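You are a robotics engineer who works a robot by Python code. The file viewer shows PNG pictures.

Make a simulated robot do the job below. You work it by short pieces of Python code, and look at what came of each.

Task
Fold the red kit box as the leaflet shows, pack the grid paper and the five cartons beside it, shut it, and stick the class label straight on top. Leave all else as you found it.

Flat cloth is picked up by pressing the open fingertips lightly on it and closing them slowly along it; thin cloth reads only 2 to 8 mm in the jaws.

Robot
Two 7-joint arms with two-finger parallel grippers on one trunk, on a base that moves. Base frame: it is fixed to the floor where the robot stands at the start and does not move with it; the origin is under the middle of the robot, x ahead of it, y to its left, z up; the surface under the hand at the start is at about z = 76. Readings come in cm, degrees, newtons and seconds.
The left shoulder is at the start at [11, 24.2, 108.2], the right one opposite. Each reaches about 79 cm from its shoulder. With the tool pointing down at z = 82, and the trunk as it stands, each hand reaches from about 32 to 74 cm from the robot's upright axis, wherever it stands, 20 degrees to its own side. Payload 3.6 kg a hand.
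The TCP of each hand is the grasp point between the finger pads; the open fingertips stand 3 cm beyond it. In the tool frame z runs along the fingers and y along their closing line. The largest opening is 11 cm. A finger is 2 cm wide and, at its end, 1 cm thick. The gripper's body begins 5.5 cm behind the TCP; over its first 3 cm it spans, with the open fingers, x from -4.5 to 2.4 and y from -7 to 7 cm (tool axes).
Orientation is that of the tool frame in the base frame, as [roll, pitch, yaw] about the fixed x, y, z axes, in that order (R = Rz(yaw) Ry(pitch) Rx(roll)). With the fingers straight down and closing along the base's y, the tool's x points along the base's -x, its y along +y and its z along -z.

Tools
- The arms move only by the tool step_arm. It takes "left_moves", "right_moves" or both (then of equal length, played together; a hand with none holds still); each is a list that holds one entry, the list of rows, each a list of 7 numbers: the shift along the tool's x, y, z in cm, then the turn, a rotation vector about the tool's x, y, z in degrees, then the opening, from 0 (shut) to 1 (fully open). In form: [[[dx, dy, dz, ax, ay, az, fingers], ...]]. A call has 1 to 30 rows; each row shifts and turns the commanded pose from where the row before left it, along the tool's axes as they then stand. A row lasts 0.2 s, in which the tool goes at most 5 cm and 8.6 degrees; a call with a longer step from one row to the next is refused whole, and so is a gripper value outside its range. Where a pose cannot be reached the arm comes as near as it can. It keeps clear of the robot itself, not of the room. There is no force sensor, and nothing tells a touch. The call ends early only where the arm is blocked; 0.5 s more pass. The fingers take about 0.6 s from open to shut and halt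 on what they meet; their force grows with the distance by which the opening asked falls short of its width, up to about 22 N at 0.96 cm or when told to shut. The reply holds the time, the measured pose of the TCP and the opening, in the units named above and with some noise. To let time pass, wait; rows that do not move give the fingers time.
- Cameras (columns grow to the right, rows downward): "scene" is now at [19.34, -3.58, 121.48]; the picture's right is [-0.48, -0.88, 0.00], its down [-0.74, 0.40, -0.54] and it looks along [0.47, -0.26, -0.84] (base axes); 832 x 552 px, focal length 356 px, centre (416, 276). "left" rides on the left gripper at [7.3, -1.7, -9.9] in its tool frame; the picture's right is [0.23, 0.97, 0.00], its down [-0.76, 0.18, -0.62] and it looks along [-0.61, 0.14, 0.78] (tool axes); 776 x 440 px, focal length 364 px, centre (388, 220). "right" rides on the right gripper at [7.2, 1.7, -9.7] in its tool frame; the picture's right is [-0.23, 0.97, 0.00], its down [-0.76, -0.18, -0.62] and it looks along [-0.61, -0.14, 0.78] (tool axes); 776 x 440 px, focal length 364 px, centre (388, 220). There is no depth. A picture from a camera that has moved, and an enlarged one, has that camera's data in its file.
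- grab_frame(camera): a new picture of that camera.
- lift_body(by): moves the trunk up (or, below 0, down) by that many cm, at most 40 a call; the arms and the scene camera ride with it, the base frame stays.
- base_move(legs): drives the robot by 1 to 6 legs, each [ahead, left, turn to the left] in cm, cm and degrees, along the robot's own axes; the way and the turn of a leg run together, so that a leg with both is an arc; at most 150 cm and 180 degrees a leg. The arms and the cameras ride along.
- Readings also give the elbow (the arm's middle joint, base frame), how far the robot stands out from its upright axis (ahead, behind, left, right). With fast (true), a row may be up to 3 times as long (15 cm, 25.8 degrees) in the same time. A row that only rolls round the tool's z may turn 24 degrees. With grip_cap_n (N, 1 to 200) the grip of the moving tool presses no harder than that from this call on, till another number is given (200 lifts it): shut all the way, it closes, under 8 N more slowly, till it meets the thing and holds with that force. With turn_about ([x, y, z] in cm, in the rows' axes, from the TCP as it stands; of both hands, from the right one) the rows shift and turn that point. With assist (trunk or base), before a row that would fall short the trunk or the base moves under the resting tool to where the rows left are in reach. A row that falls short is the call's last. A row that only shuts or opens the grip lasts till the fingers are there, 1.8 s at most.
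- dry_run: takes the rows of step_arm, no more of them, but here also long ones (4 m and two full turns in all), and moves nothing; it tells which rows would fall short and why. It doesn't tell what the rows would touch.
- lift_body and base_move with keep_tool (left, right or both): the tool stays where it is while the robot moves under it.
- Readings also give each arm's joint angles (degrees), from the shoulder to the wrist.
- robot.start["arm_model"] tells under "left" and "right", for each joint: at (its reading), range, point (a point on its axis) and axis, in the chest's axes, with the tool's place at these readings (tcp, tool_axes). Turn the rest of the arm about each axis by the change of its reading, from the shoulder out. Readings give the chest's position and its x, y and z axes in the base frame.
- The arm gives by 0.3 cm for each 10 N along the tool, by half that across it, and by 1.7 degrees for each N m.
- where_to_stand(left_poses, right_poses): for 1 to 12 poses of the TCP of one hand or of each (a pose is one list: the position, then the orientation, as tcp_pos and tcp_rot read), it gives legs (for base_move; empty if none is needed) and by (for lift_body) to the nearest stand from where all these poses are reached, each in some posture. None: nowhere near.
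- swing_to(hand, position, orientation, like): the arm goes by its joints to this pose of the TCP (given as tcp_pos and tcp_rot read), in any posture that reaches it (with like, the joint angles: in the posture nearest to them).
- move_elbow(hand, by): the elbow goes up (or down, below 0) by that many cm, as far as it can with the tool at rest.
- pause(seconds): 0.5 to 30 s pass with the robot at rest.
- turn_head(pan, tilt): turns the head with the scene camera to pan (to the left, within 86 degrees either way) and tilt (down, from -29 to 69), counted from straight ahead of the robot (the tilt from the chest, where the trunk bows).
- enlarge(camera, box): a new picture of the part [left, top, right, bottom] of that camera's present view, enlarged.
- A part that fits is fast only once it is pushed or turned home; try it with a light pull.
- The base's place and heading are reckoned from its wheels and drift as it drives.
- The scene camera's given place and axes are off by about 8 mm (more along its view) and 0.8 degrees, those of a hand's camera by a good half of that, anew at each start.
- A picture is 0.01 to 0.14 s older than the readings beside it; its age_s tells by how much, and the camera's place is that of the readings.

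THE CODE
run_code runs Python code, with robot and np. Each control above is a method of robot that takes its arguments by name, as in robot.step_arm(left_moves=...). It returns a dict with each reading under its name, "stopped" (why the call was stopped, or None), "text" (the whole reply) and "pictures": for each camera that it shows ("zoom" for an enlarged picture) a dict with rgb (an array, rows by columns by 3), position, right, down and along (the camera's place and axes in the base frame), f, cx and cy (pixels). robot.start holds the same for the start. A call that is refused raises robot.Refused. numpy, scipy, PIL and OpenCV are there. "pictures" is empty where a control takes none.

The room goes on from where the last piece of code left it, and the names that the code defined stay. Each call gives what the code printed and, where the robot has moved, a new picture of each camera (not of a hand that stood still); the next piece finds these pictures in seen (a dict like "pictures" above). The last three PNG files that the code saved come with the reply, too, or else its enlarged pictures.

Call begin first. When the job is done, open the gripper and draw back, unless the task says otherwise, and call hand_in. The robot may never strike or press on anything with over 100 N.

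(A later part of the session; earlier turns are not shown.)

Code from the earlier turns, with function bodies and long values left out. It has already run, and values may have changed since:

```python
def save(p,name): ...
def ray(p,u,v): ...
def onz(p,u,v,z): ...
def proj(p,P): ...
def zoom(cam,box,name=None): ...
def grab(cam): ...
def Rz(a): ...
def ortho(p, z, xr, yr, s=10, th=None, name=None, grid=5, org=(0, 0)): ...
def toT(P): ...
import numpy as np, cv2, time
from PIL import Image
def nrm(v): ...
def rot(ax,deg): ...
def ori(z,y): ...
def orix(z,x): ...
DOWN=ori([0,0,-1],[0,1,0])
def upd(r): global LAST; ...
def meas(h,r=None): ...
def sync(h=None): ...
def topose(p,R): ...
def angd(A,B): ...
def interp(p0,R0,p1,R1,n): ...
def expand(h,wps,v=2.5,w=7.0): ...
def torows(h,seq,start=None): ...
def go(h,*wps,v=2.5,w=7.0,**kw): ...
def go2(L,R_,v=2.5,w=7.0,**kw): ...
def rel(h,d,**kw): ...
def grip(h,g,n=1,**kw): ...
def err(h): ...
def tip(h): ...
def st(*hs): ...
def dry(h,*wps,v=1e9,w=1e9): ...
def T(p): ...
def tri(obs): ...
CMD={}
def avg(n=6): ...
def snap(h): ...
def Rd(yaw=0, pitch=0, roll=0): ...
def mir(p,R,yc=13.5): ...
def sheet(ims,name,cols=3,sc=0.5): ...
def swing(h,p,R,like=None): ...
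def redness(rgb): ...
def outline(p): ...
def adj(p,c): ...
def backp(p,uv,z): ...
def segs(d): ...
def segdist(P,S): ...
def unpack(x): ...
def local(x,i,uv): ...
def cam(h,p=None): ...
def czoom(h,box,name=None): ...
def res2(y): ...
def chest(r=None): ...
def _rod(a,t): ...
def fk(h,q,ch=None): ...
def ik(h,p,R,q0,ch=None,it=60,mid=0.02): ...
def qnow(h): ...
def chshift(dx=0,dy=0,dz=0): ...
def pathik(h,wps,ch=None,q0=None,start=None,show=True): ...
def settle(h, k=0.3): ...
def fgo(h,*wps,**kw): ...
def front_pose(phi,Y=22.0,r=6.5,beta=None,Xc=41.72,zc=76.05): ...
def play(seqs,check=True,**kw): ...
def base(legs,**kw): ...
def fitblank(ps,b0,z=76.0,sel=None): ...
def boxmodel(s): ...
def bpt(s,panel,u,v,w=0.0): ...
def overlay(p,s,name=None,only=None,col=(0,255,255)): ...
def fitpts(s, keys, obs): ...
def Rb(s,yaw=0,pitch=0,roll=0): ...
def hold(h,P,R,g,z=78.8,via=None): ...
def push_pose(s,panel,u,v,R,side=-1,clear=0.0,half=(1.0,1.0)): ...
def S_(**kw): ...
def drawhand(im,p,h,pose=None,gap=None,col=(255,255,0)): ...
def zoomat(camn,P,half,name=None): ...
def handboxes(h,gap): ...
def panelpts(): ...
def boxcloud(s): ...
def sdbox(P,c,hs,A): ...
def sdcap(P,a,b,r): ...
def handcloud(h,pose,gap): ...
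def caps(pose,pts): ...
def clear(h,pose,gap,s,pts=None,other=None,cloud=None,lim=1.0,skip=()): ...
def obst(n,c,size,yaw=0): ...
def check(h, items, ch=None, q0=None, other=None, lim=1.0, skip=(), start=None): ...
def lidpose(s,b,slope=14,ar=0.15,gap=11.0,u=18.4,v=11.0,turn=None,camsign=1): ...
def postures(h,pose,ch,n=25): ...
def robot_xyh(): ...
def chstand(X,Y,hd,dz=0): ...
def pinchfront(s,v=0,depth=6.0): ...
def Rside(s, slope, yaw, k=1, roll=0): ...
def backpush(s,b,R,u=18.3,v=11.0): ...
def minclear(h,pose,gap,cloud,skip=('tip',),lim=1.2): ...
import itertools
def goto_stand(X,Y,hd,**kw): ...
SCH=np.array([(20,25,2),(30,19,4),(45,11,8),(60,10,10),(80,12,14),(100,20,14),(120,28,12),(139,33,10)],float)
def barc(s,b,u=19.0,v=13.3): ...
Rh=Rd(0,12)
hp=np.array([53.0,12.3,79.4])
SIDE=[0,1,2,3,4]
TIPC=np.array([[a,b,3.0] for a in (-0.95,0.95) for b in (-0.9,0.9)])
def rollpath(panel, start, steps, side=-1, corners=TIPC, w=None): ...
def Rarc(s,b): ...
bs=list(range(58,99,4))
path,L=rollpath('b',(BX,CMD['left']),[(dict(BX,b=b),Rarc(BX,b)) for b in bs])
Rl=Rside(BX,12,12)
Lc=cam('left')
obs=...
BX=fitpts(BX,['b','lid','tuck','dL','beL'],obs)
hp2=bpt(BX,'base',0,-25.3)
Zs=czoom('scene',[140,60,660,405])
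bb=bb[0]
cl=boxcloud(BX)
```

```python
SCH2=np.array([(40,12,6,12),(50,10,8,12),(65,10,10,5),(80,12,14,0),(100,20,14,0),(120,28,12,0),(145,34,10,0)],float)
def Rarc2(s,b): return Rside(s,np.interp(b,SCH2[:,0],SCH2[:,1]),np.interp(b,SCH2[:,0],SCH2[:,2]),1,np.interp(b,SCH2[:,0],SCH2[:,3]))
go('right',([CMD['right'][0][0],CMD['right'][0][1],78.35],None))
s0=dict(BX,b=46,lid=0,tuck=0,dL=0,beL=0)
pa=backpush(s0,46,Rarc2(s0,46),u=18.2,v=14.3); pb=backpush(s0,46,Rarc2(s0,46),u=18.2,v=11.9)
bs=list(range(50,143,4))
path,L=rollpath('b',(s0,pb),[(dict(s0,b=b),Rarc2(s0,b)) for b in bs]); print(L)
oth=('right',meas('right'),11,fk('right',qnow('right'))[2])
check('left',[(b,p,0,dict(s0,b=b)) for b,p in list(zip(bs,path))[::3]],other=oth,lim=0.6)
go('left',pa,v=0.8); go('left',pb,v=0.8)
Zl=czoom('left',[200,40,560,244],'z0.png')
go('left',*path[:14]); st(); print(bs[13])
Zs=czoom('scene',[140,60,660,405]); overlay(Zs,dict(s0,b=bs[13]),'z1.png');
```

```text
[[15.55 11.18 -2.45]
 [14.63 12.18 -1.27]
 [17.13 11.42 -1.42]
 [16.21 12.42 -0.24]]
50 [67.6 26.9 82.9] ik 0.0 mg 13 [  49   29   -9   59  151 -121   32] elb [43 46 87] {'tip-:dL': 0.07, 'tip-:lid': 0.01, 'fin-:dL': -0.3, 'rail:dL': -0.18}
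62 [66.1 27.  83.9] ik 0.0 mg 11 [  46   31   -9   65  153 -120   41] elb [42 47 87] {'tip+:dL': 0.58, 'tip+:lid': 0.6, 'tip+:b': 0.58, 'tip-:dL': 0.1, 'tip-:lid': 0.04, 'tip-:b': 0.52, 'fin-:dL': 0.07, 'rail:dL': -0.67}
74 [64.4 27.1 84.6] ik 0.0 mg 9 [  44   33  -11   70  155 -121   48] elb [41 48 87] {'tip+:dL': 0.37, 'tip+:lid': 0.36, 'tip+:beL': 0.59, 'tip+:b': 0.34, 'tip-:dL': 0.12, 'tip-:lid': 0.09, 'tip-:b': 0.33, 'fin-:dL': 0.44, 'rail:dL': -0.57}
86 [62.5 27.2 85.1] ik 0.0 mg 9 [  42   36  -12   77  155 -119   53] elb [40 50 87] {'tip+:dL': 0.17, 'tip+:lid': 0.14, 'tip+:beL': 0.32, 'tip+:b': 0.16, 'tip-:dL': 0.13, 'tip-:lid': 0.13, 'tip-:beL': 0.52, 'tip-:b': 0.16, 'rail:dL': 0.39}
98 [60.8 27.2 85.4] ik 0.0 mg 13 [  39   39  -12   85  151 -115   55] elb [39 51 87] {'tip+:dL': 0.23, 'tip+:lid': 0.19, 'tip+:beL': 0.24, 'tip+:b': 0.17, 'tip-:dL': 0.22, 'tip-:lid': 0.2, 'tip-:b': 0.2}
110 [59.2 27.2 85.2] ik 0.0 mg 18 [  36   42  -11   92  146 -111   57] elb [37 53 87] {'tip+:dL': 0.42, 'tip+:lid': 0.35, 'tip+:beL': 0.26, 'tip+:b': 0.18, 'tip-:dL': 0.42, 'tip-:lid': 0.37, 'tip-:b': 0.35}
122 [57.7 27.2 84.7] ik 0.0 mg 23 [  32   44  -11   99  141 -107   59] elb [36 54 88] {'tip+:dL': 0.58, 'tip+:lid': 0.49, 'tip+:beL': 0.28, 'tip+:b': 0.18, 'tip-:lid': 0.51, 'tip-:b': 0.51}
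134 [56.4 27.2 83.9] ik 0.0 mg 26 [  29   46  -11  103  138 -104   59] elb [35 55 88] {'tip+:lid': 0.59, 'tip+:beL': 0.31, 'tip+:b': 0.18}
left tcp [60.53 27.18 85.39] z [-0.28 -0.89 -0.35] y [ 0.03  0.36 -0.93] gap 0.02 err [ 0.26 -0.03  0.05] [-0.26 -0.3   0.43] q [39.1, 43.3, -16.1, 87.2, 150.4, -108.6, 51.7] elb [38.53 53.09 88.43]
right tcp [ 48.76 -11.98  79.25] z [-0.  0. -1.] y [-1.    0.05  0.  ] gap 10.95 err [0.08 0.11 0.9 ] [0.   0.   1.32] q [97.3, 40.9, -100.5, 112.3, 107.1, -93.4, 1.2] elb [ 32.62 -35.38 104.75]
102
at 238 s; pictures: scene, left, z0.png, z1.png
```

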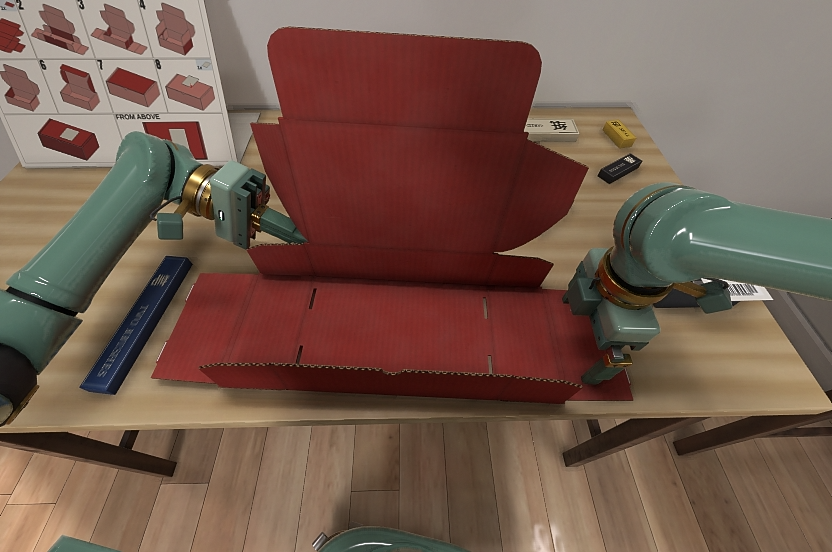

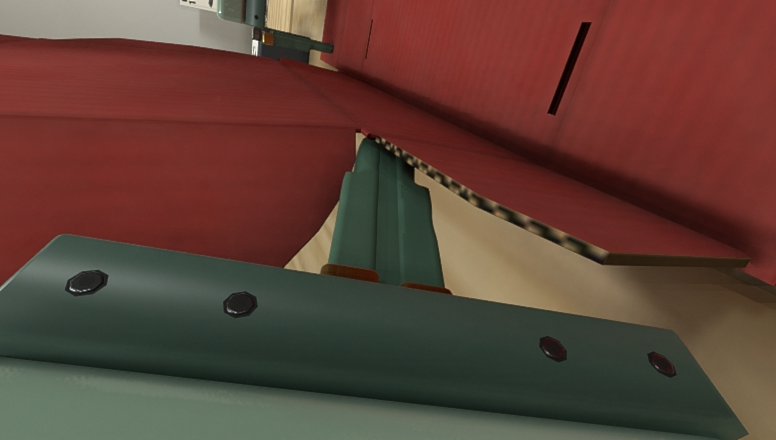

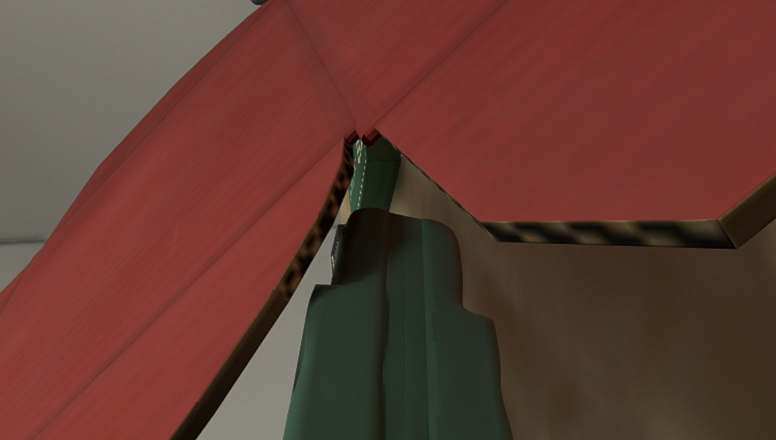

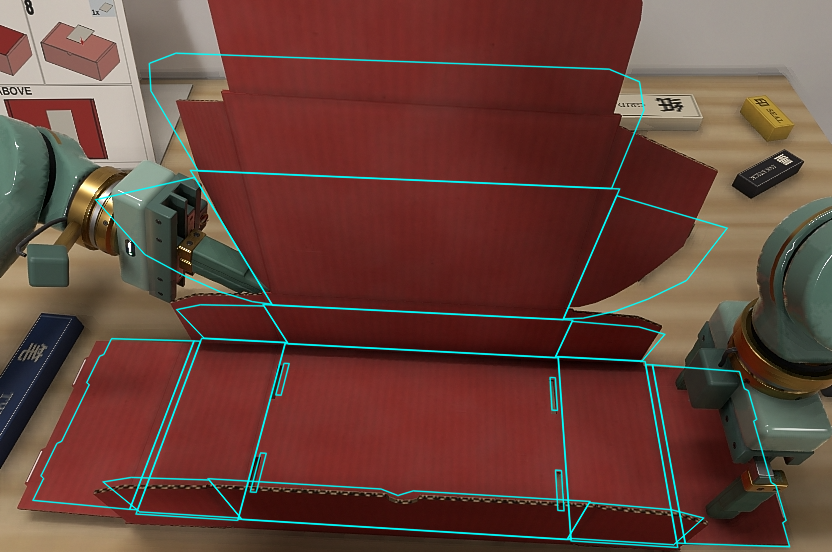

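```python
Z2=czoom('scene',[180,110,390,249],'z0.png'); Lc=cam('left')
obs=[(Zs,'iL',8.2,30.53,(95,341)),(Zs,'iL',-8.2,30.53,(18,510)),(Zs,'iR',-8.2,-30.53,(787,547)),
(Zs,'lid',33.9,12.25,(222,91)),(Zs,'lid',33.9,-12.25,(620,114)),(Zs,'dL',30.7,19.65,(177,100)),(Zs,'dR',30.7,-19.65,(717,171)),(Zs,'beL',15.2,21.3,(171,304)),(Zs,'beR',15.2,-21.3,(661,326)),(Zs,'feL',-15.2,21.3,(94,492)),(Zs,'feR',-15.2,-21.3,(707,523)),
(Lc,'beL',15.2,21.3,(606,258)),(Lc,'b',17.05,13.05,(368,135)),(Lc,'base',6.4,12.7,(552,113)),(Lc,'base',2.9,12.7,(586,23))]
B1=fitpts(dict(s0,b=95,dL=-30),['X','Y','yaw','roll','pitch','dz','b','lid','dL','beL'],obs)
Rw,tw=boxmodel(B1)[1]['b']; print('tip in wall frame',(tip('left')-tw)@Rw)
print(clear('left',meas('left'),0,B1,lim=0.8))
Image.fromarray(drawhand(overlay(Z2,B1),Z2,'left')).save('z1.png')
```

```text
{'X': 49.65, 'Y': 13.2, 'yaw': -2.41, 'roll': 2.37, 'pitch': -0.57, 'dz': 0.57, 'b': 92.59, 'lid': -9.33, 'dL': -42.24, 'beL': 1.21} res [-0.1 -1.3 -2.5  1.4  0.7  0.1  2.3 -0.4  3.6  1.  -0.4 -1.2  3.5 -2.7 -1.1 -2.6  3.1  0.3  1.1  1.   3.3 -1.   1.9  0.6 -0.8 -0.5  1.9  1.6  3.1  1.7]
tip in wall frame [15.7  12.02 -1.26]
{'tip+:beL': 0.26, 'tip+:b': 0.15, 'tip-:dL': -0.04, 'tip-:lid': 0.31, 'tip-:beL': 0.38, 'tip-:b': 0.24, 'fin-:dL': -0.04, 'rail:dL': -0.1}
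at 238 s; pictures: z0.png, z1.png
```

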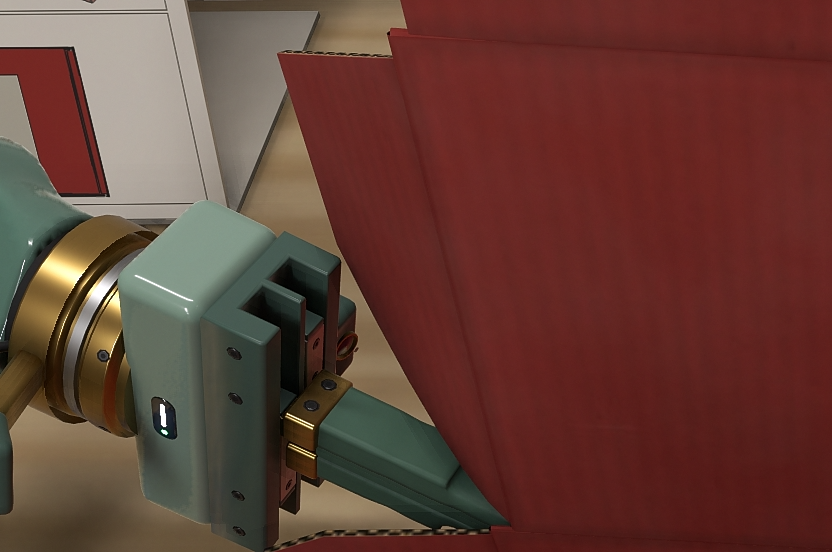

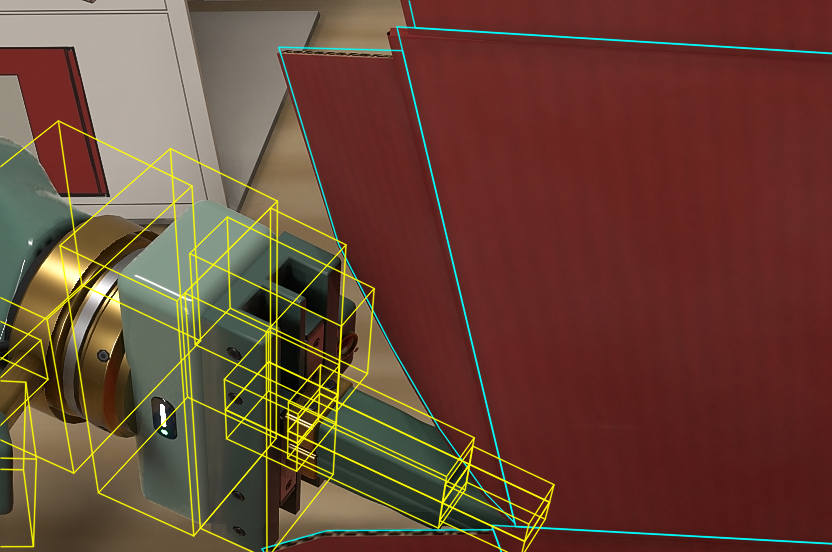

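```python
go('left',*path[:14][::-1][1:],pb); 
go('left',(pb[0]+rot([0,0,1],BX['yaw'])@np.array([0,4,0.3]),None),v=0.8)
Zs=czoom('scene',[140,60,660,405]); bb=fitblank([Zs],[BX['X'],BX['Y'],BX['yaw']],sel=SIDE); print(bb); bb=bb[0]
BX.update(X=bb[0],Y=bb[1],yaw=bb[2]); overlay(Zs,BX,'z1.png'); Lc=cam('left'); st()
```

```text
(array([49.9 , 13.37, -3.  ]), np.int64(114), np.float64(0.066))
left tcp [68.29 30.73 82.53] z [-0.19 -0.96 -0.18] y [ 0.22  0.14 -0.97] gap 0.02 err [-0.05 -0.14 -0.24] [-0.16  0.09 -0.12] q [51.4, 34.6, -14.3, 52.5, 157.7, -123.1, 28.8] elb [43.17 48.07 89.41]
right tcp [ 48.78 -11.97  79.25] z [ 0.  0. -1.] y [-1.    0.05 -0.  ] gap 10.96 err [0.11 0.12 0.9 ] [ 0.1  -0.01  0.92] q [97.3, 40.9, -100.5, 112.2, 107.1, -93.3, 1.4] elb [ 32.62 -35.38 104.75]
at 243 s; pictures: scene, left, z1.png
```

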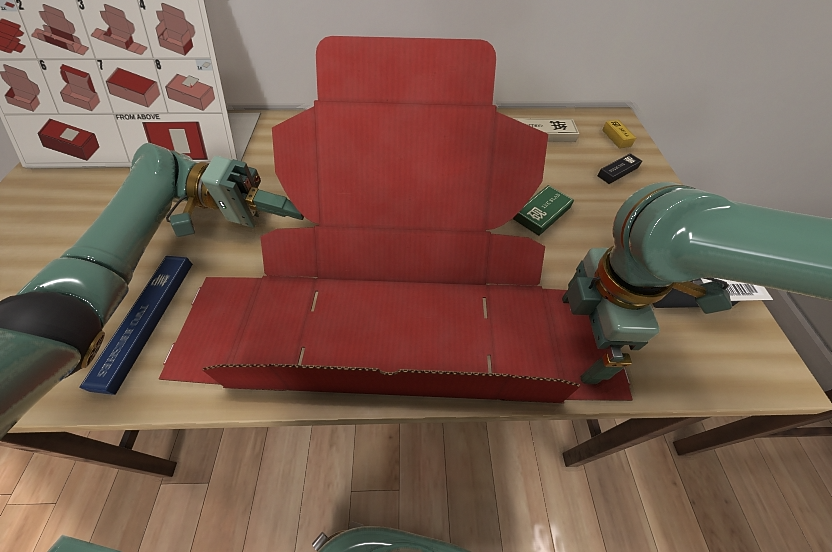

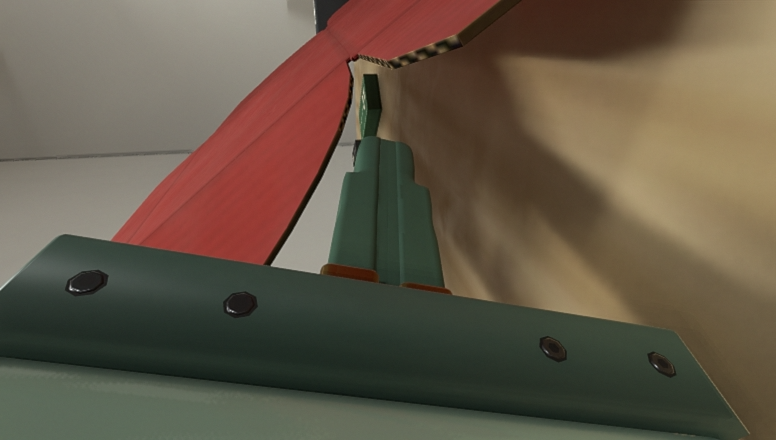

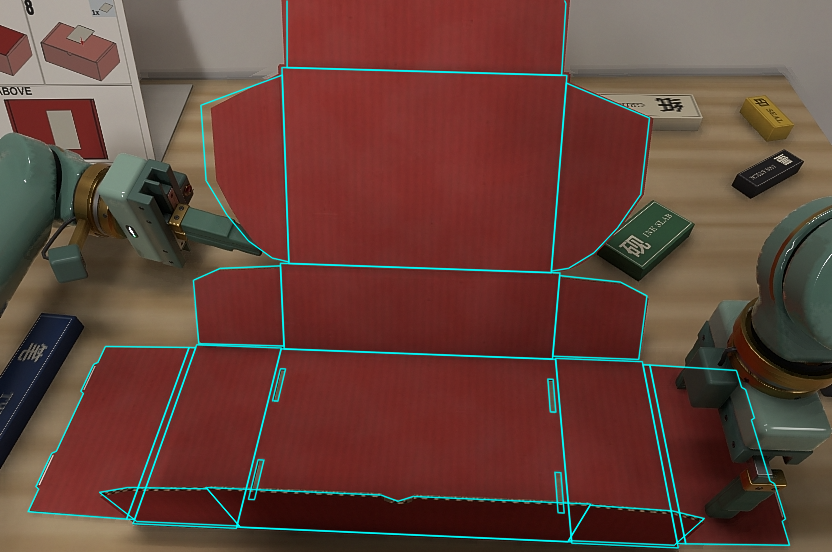

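```python
obs=[(Zs,'lid',33.9,12.25,(279,65)),(Zs,'lid',33.9,-12.25,(569,74)),(Zs,'dL',30.7,19.65,(211,107)),(Zs,'dR',30.7,-19.65,(652,117)),(Zs,'beL',15.2,21.3,(192,279)),(Zs,'beR',15.2,-21.3,(648,295)),
(Lc,'beL',15.2,21.3,(460,39)),(Lc,'b',17.05,13.05,(358,56))]
BX=fitpts(BX,['b','lid','dL','beL','dR'],obs)
s0=dict(BX,b=47,lid=0,tuck=0,dL=0,beL=0)
Rc=Rside(BX,10,5)
pb=backpush(s0,47,Rc,u=19.6,v=13.4)
bs=list(range(51,148,4))
path,L=rollpath('b',(s0,pb),[(dict(s0,b=b),Rc) for b in bs]); print(L)
oth=('right',meas('right'),11,fk('right',qnow('right'))[2])
for dl in (-13,5):
    check('left',[(b,p,0,dict(s0,b=b,dL=dl)) for b,p in list(zip(bs,path))[::4]],other=oth,lim=0.9,skip=('tip',))
```

```text
{'b': 55.19, 'lid': -4.59, 'dL': -18.41, 'beL': 2.01, 'dR': -1.52} res [-0.4  0.5 -0.  -0.4 -0.1  0.5  0.1  0.3 -0.9  2.6  0.7  2.1  5.2 -2.3 -4.2  3.8]
[[17.21 13.16 -2.72]
 [16.24 13.48 -1.24]
 [18.81 13.32 -1.72]
 [17.84 13.64 -0.23]]
51 [67.7 28.8 84.1] ik 0.0 mg 14 [  46   32   -7   64  150 -117   45] elb [41 48 87] {'fin+:dL': -0.13, 'fin-:dL': -0.77}
67 [65.1 28.9 85.7] ik 0.0 mg 14 [  40   34   -3   75  150 -114   49] elb [39 49 86] {'fin+:dL': -0.05, 'fin-:dL': -0.85}
83 [62.2 29.1 86.5] ik 0.0 mg 14 [  33   35    0   85  150 -111   51] elb [36 51 85] {'fin+:dL': 0.07, 'fin-:dL': -0.76}
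99 [59.4 29.2 86.6] ik 0.0 mg 14 [  27   36    3   92  150 -109   52] elb [34 52 84] {'fin+:dL': 0.19, 'fin-:dL': -0.34}
115 [57.  29.4 85.9] ik 0.0 mg 14 [  21   36    5   97  150 -107   51] elb [31 52 84] {'fin+:dL': 0.28, 'fin-:dL': 0.15}
131 [54.8 29.5 84.6] ik 0.0 mg 15 [  16   36    7  100  149 -106   49] elb [29 53 83] {'fin+:dL': 0.59, 'fin-:dL': 0.58}
147 [53.1 29.6 82.7] ik 0.0 mg 16 [  11   35    8  102  148 -106   46] elb [27 53 83] {'fin+:dL': 0.89, 'fin+:beL': 0.75}
51 [67.7 28.8 84.1] ik 0.0 mg 14 [  46   32   -7   64  150 -117   45] elb [41 48 87] {'fin+:dL': 0.86, 'fin-:dL': -0.0, 'rail:dL': 0.77}
67 [65.1 28.9 85.7] ik 0.0 mg 14 [  40   34   -3   75  150 -114   49] elb [39 49 86] {'fin+:dL': 0.81, 'fin-:dL': 0.31}
83 [62.2 29.1 86.5] ik 0.0 mg 14 [  33   35    0   85  150 -111   51] elb [36 51 85] {'fin+:dL': 0.73, 'fin-:dL': 0.56}
99 [59.4 29.2 86.6] ik 0.0 mg 14 [  27   36    3   92  150 -109   52] elb [34 52 84] {}
115 [57.  29.4 85.9] ik 0.0 mg 14 [  21   36    5   97  150 -107   51] elb [31 52 84] {}
131 [54.8 29.5 84.6] ik 0.0 mg 15 [  16   36    7  100  149 -106   49] elb [29 53 83] {}
147 [53.1 29.6 82.7] ik 0.0 mg 16 [  11   35    8  102  148 -106   46] elb [27 53 83] {'fin+:beL': 0.75}
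at 243 s; pictures: none, as the robot has not moved
```

```python
s0=dict(s0,b=45); pb=backpush(s0,45,Rc,u=19.6,v=13.3)
s1=dict(s0,b=55); pc=backpush(s1,55,Rc,u=19.6,v=13.3)
bs=list(range(59,148,4))
path,L=rollpath('b',(s1,pc),[(dict(s0,b=b),Rc) for b in bs])
go('left',backpush(s0,45,Rc,u=19.6,v=16.5),v=0.8); go('left',pb,v=0.8); go('left',pc,v=0.6)
Zl=czoom('left',[200,40,560,244],'z0.png')
go('left',*path[:12]); st(); print(bs[11])
Zs=czoom('scene',[140,60,660,405]); overlay(Zs,dict(s0,b=bs[11]),'z1.png');
```

```text
left tcp [58.9  29.26 86.56] z [-0.13 -0.98 -0.18] y [ 0.01  0.18 -0.98] gap 0.02 err [ 0.14  0.09 -0.09] [ 0.09 -0.07  0.35] q [25.0, 42.8, -3.2, 93.8, 152.4, -99.4, 44.2] elb [33.43 54.26 86.27]
right tcp [ 48.78 -11.97  79.25] z [ 0.  0. -1.] y [-1.    0.05 -0.  ] gap 10.96 err [0.11 0.12 0.9 ] [ 0.1  -0.01  0.92] q [97.3, 40.8, -100.5, 112.1, 107.1, -93.2, 1.4] elb [ 32.62 -35.38 104.75]
103
at 249 s; pictures: scene, left, z0.png, z1.png
```

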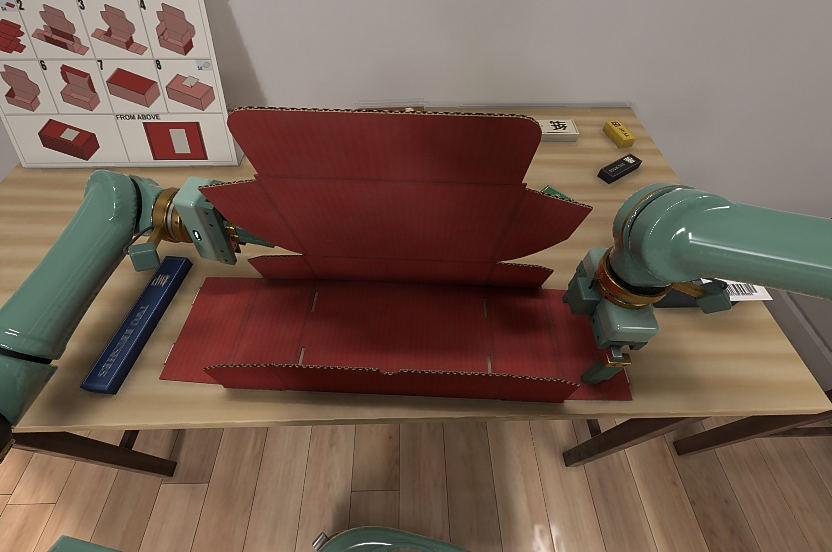

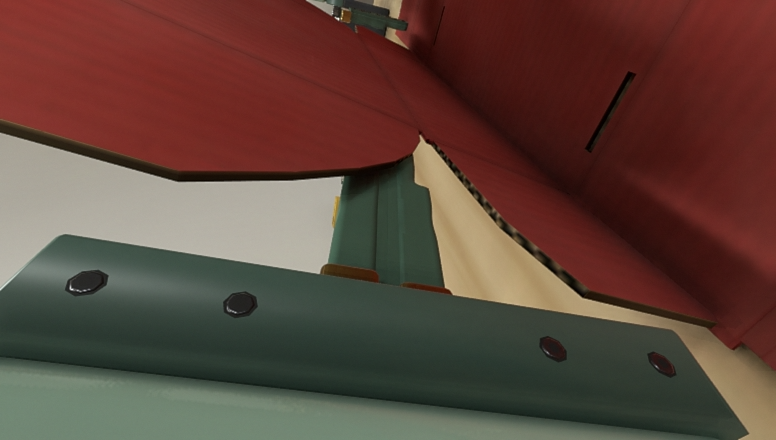

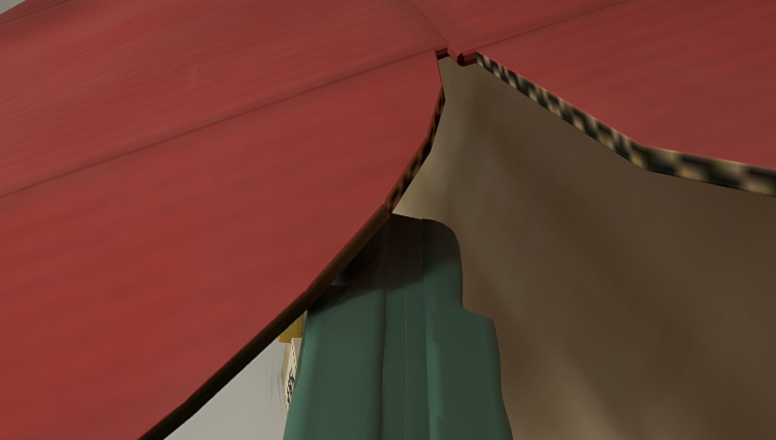

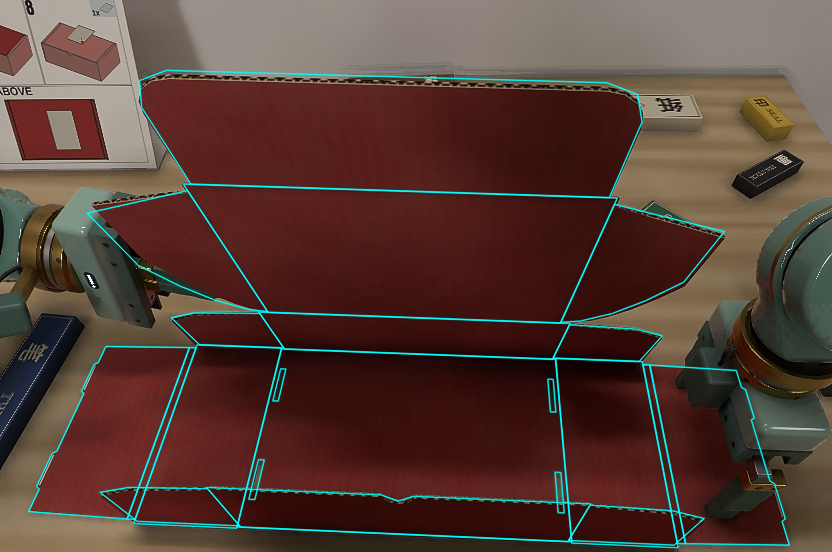

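```python
i135=bs.index(135)
mid=interp(*path[i135],*path[i135+1],2)[0]
go('left',*path[12:i135+1],mid); st('left')
Zs=czoom('scene',[140,160,660,505]); overlay(Zs,dict(s0,b=137),'z0.png'); Zl=cam('left'); overlay(Zl,dict(s0,b=137),'z1.png')
go('left',*path[bs.index(75):i135+1][::-1])
Zs=czoom('scene',[140,10,720,395]); overlay(Zs,dict(s0,b=88),'z2.png'); Lc=cam('left')
```

```text
left tcp [53.98 29.35 84.19] z [-0.13 -0.98 -0.17] y [ 0.01  0.17 -0.99] gap 0.02 err [-0.01 -0.07  0.15] [-0.22 -0.13  0.25] q [12.5, 41.5, 2.7, 102.1, 150.3, -97.3, 41.2] elb [28.62 55.22 85.11]
at 255 s; pictures: scene, left, z0.png, z1.png, z2.png
```

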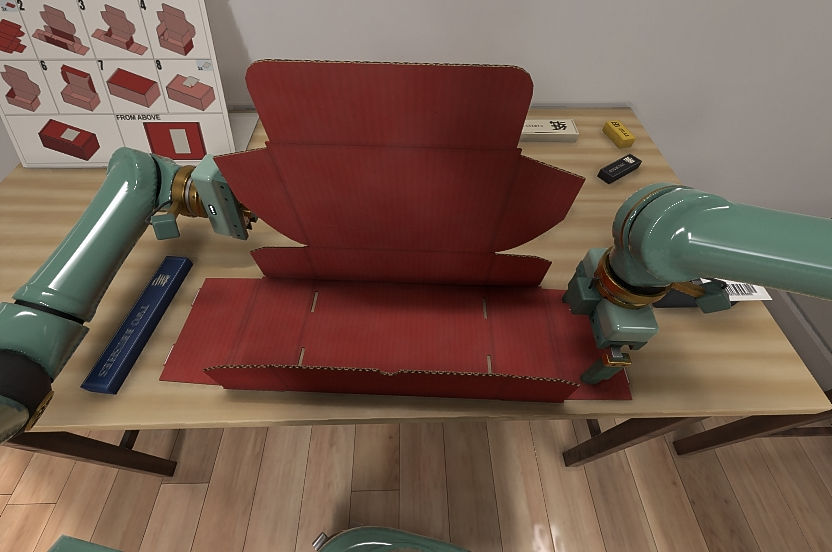

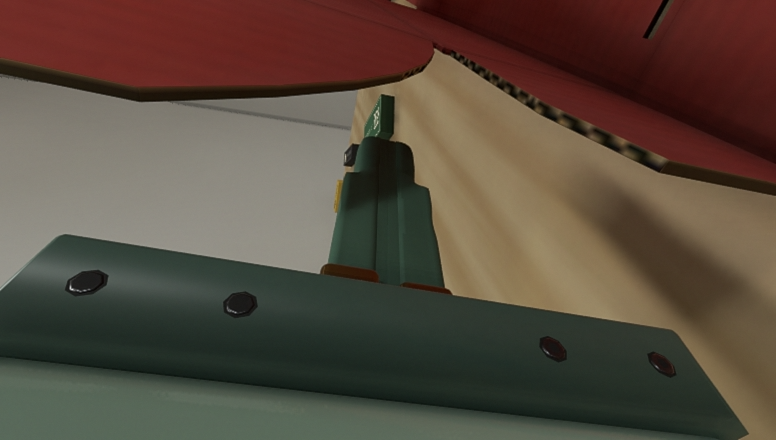

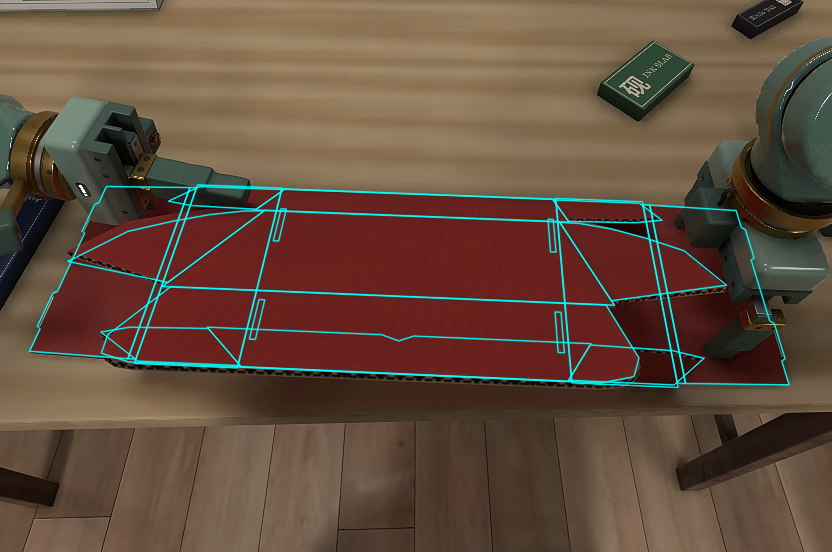

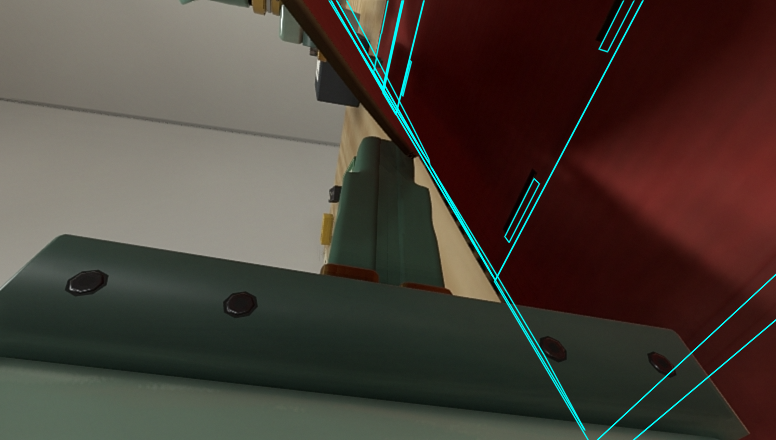

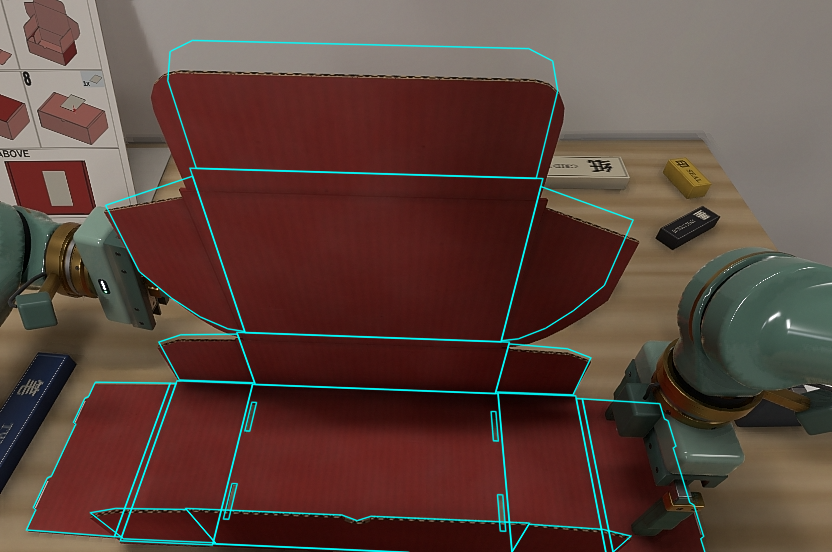

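```python
obs=[(Zs,'lid',33.9,12.25,(178,186)),(Zs,'lid',33.9,-12.25,(548,198)),(Zs,'dL',30.7,19.65,(108,210)),(Zs,'dR',30.7,-19.65,(639,241)),(Zs,'beL',15.2,21.3,(159,347)),(Zs,'beR',15.2,-21.3,(590,363)),(Zs,'tuck',41.8,9.6,(178,72)),
(Lc,'beL',15.2,21.3,(662,166)),(Lc,'b',17.05,13.05,(440,48))]
BX=fitpts(dict(BX,b=92),['b','lid','dL','beL','dR','tuck'],obs)
go('left',(CMD['left'][0]+[0,6,3],None)); fgo('left',([55,42,95],Rd(0,0,-30)),v=3); fgo('left',([46,40,98],Rd(-30,0,0)),v=3)
go('right',(CMD['right'][0]+[0,0,3],None),v=1.0); fgo('right',([46,-14,96],Rd(60)),v=3)
Zs=czoom('scene',[130,40,690,412]); bb=fitblank([Zs],[BX['X'],BX['Y'],BX['yaw']],sel=SIDE); print(bb); bb=bb[0]
BX.update(X=bb[0],Y=bb[1],yaw=bb[2]); overlay(Zs,BX,'z1.png'); st()
```

```text
{'b': 93.91, 'lid': -1.42, 'dL': -12.12, 'beL': -1.48, 'dR': 1.25, 'tuck': 5.31} res [ 3.1  1.1 -1.2  0.2 -2.4 -2.1  1.3 -0.4 -1.6 -1.4  2.1  0.3 -3.  -1.2 13.8 11.4 10.   2.4]
(array([49.86, 13.39, -2.91]), np.int64(141), np.float64(0.06))
left tcp [46.28 40.05 97.96] z [-0.    0.01 -1.  ] y [0.5  0.86 0.  ] gap 0.02 err [ 0.26  0.04 -0.06] [ 0.26  0.16 -0.24] q [5.7, 96.6, 27.0, 140.1, 148.8, -119.2, 75.9] elb [ 31.8   64.78 112.92]
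right tcp [ 45.77 -13.78  95.96] z [-0. -0. -1.] y [-0.87  0.5   0.  ] gap 10.95 err [-0.16  0.16 -0.03] [-0.06  0.03  0.07] q [124.7, 47.4, -100.9, 121.0, 136.9, -104.9, 32.5] elb [ 28.38 -37.06 116.  ]
at 262 s; pictures: scene, right, left, z1.png
```

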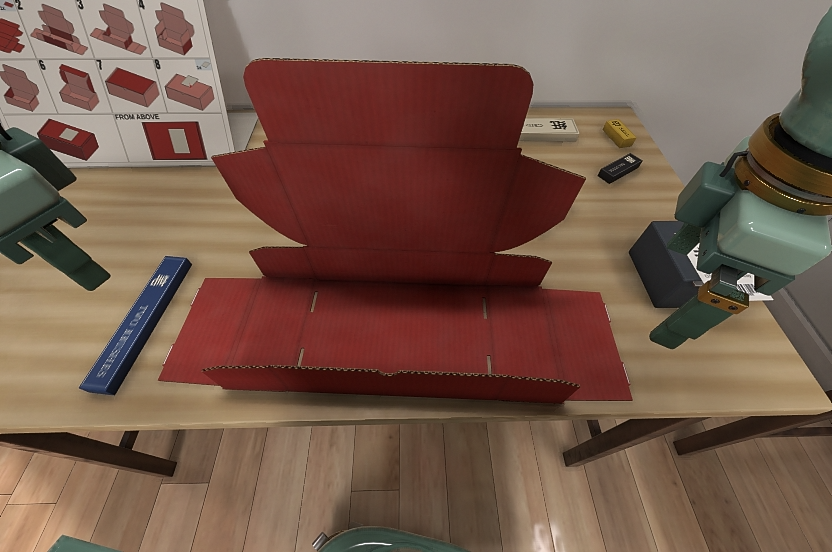

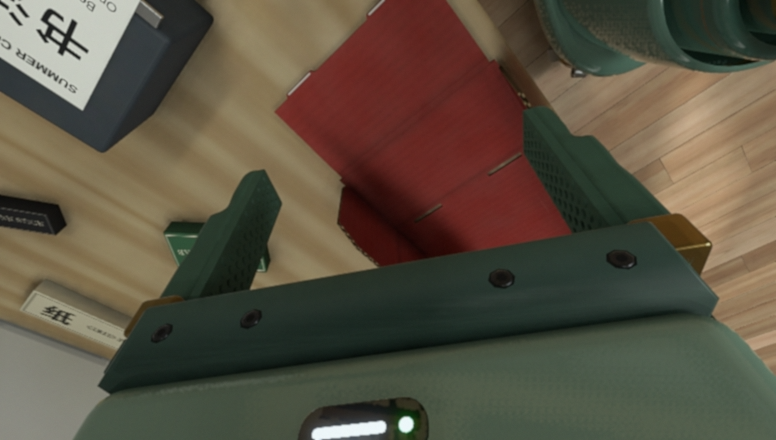

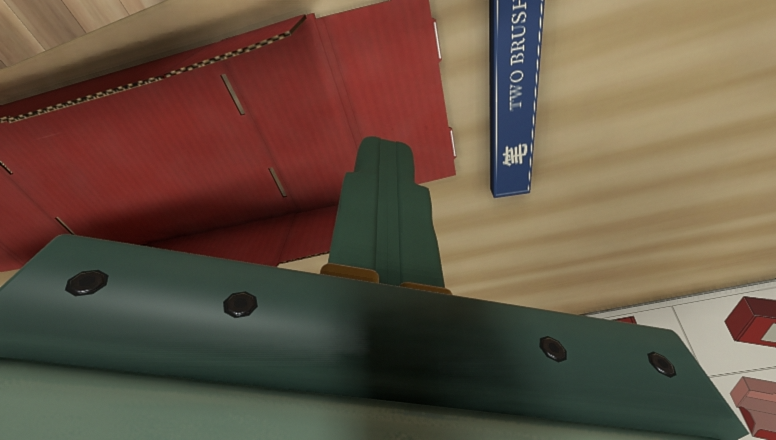

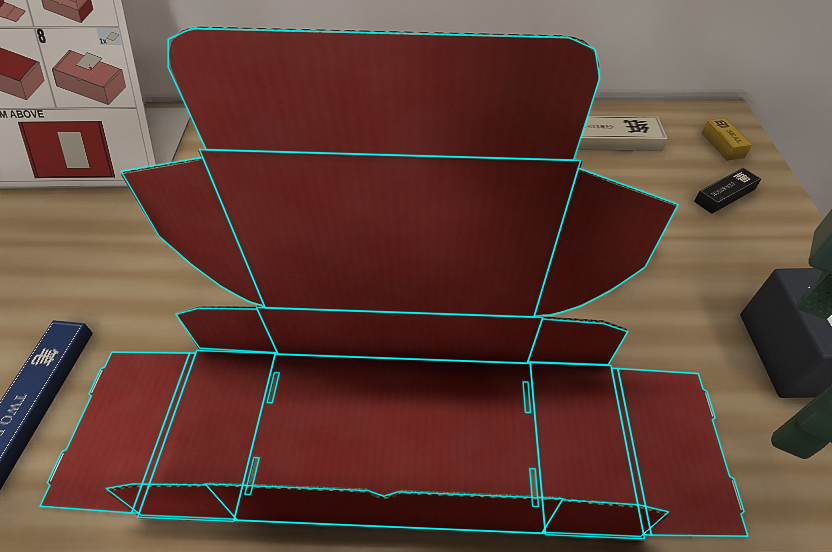

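```python
goto_stand(-1,13.3,0)
upd(robot.turn_head(pan=0,tilt=54))
def locate(sel=SIDE,box=(130,60,690,432),name=None):
    Zs=czoom('scene',box); bb=fitblank([Zs],[BX['X'],BX['Y'],BX['yaw']],sel=sel); print('box',bb); bb=bb[0]
    BX.update(X=float(bb[0]),Y=float(bb[1]),yaw=float(bb[2]))
    if name: overlay(Zs,BX,name)
    return Zs
Zs=locate(name='z0.png'); st()
swing('left',[46,42,100],DOWN,like=[120,55,-95,100,140,-115,85]); st('left')
```

```text
robot [-0.85 13.33  0.  ] -0.3000000000000007
box (array([49.85, 13.19, -3.16]), np.int64(122), np.float64(0.068))
left tcp [32.51 47.19 97.94] z [-0.  0. -1.] y [0.31 0.95 0.  ] gap 0.02 err [ 0.   -0.01  0.  ] [ 0.   0.  -0.1] q [5.7, 96.6, 27.0, 140.1, 148.8, -119.2, 75.9] elb [ 13.38  68.53 113.18]
right tcp [43.27 -5.42 96.03] z [ 0. -0. -1.] y [-0.95  0.31 -0.  ] gap 10.95 err [-0.01 -0.01  0.  ] [0. 0. 0.] q [124.7, 47.4, -100.9, 121.2, 136.7, -104.9, 32.6] elb [ 31.55 -31.81 116.07]
left tcp [ 45.93  41.85 100.09] z [-0.   -0.01 -1.  ] y [ 0.    1.   -0.01] gap 0.02 err [-0.07 -0.15  0.09] [-0.3  0.2 -0.2] q [-14.8, 129.1, 40.7, 113.9, 150.2, -95.1, 73.4] elb [ 23.95  60.38 122.86]
at 270 s; pictures: scene, right, left, z0.png
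```

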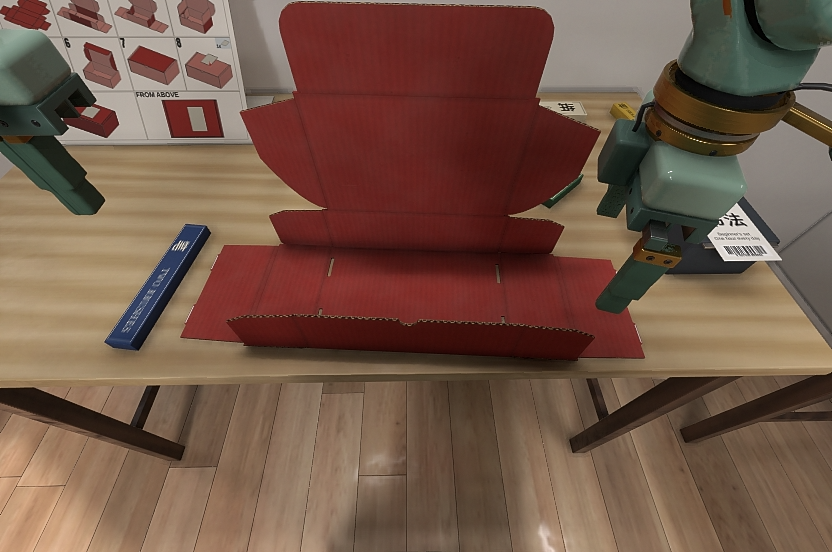

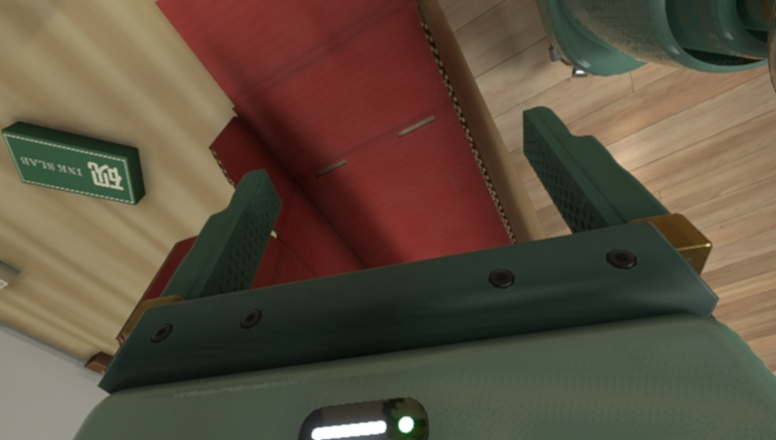

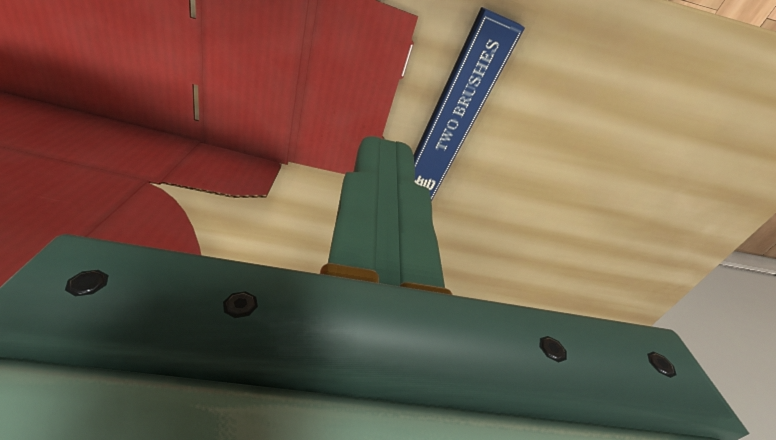

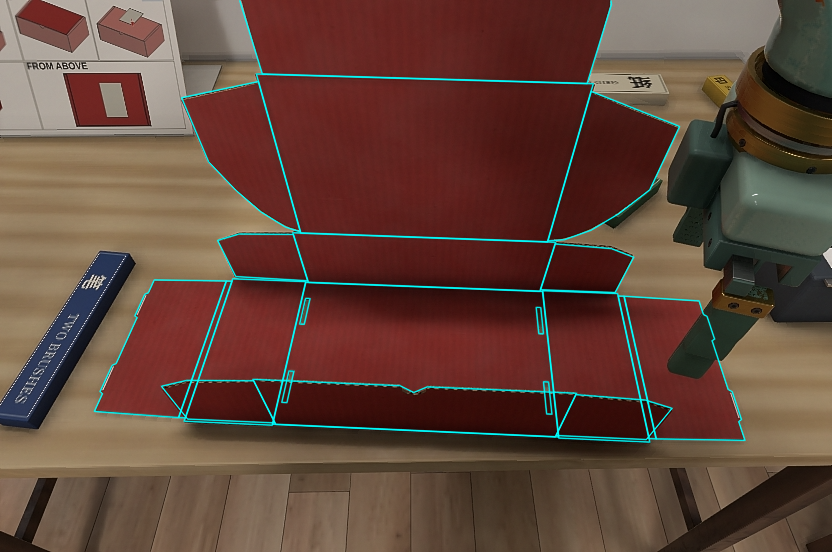

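```python
def repost(h,p,R,q0=(110,35,-90,90,135,-120,95)):
    q,e,mg,pts=ik(h,np.array(p,float),R,q0,it=80); print('want',q.round(0),round(e,2))
    swing(h,p,R,like=q); st(h)
repost('left',[42,42,98],DOWN)
```

```text
want [ 128.   66.  -92.  124.  151. -124.  103.] 0.01
left tcp [42.08 42.01 97.93] z [-0.  0. -1.] y [-0.  1.  0.] gap 0.02 err [ 0.08  0.01 -0.07] [0.  0.  0.1] q [127.5, 66.6, -91.8, 124.5, 150.5, -124.1, 103.1] elb [ 25.25  65.01 111.35]
at 275 s; pictures: scene, left
```

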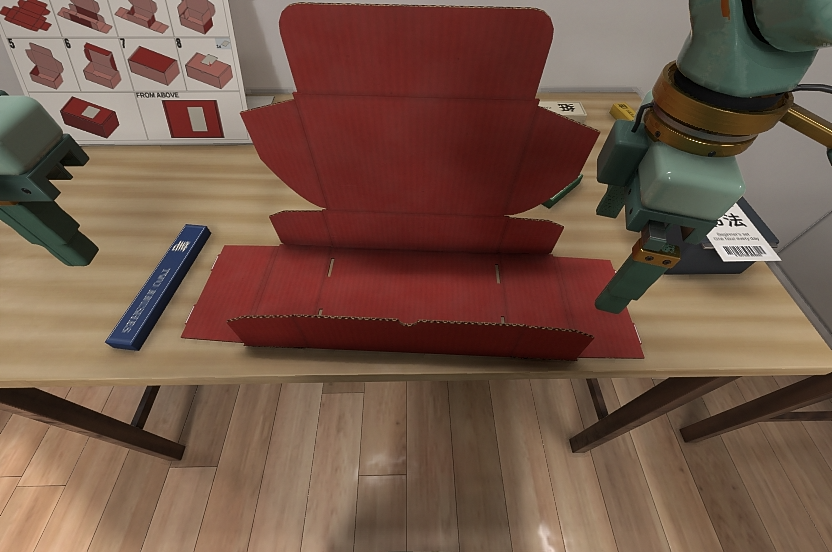

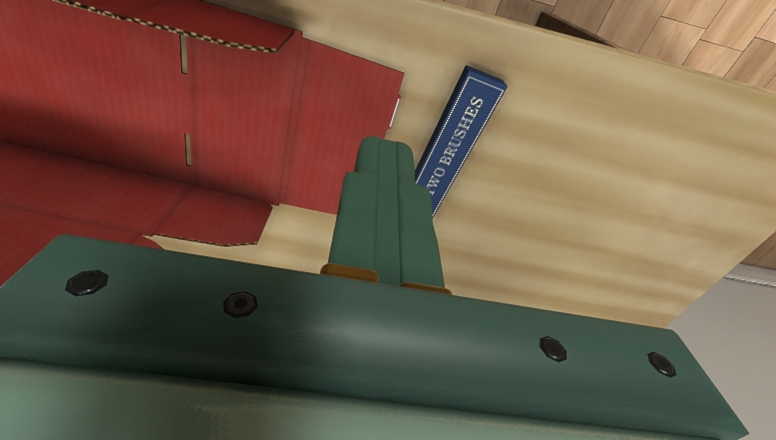

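```python
def holdbase(h,u=-0.8,v=None,g=0.8,z=78.8):
    k=1 if h=='left' else -1; v=5*k if v is None else v
    P=bpt(BX,'base',u,v); R=Rb(BX,-90*k)
    hold(h,P,R,g,z=z,via=[([P[0]-1,P[1]+2*k,92],R)])
def other(h):
    o='left' if h=='right' else 'right'; return (o,meas(o),LAST[o+'_finger_gap'],fk(o,qnow(o))[2])
holdbase('right')
Rp_=Rb(BX,-20,55)
def lidback(dl): return dict(BX,b=BX['b']-dl,lid=BX['lid']-0.57*dl)
def lpush(dl): return push_pose(lidback(dl),'lid',28,9,Rp_,side=1)
check('left',[(dl,lpush(dl),0,lidback(max(dl,0))) for dl in (-5,0,12,24,34)],other=other('left'),start=CMD['left'],lim=1.5)
fgo('left',([48,30,98],Rb(BX,-15,35)),lpush(-6),v=3)
go('left',*[lpush(dl) for dl in range(0,25,3)])
Lc=cam('left'); Zs=czoom('scene',[200,0,620,279]); overlay(Zs,lidback(24),'z0.png')
go('left',*[lpush(dl) for dl in range(21,-7,-3)])
Zs=czoom('scene',[200,0,620,279]); overlay(Zs,BX,'z1.png');
```

```text
hold right [48.99  8.06 79.28] [ 0.21 -0.18  0.48] [ 0.1  -0.01  0.26]
-5 [52.4 22.9 96.7] ik 0.0 mg 10 [ 97  45 -81 134  63 -87  96] elb [ 34  58 105] {}
0 [54.7 22.8 97.1] ik 0.0 mg 15 [ 97  44 -80 129  64 -85  91] elb [ 35  57 104] {'tip+:lid': 0.24, 'tip-:lid': 0.46}
12 [60.3 22.5 96.8] ik 0.0 mg 28 [ 96  40 -79 116  63 -77  81] elb [ 36  55 104] {'tip+:lid': 0.13, 'tip-:lid': 0.4}
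24 [65.6 22.2 94.9] ik 0.0 mg 41 [ 94  36 -78 103  60 -68  71] elb [ 37  53 103] {'tip+:lid': 0.02, 'tip-:lid': 0.35}
34 [69.  22.  92.5] ik 0.0 mg 51 [ 91  32 -78  93  58 -62  65] elb [ 38  51 101] {'tip+:lid': 0.03, 'tip-:lid': 0.36}
at 286 s; pictures: scene, right, left, z0.png, z1.png
```

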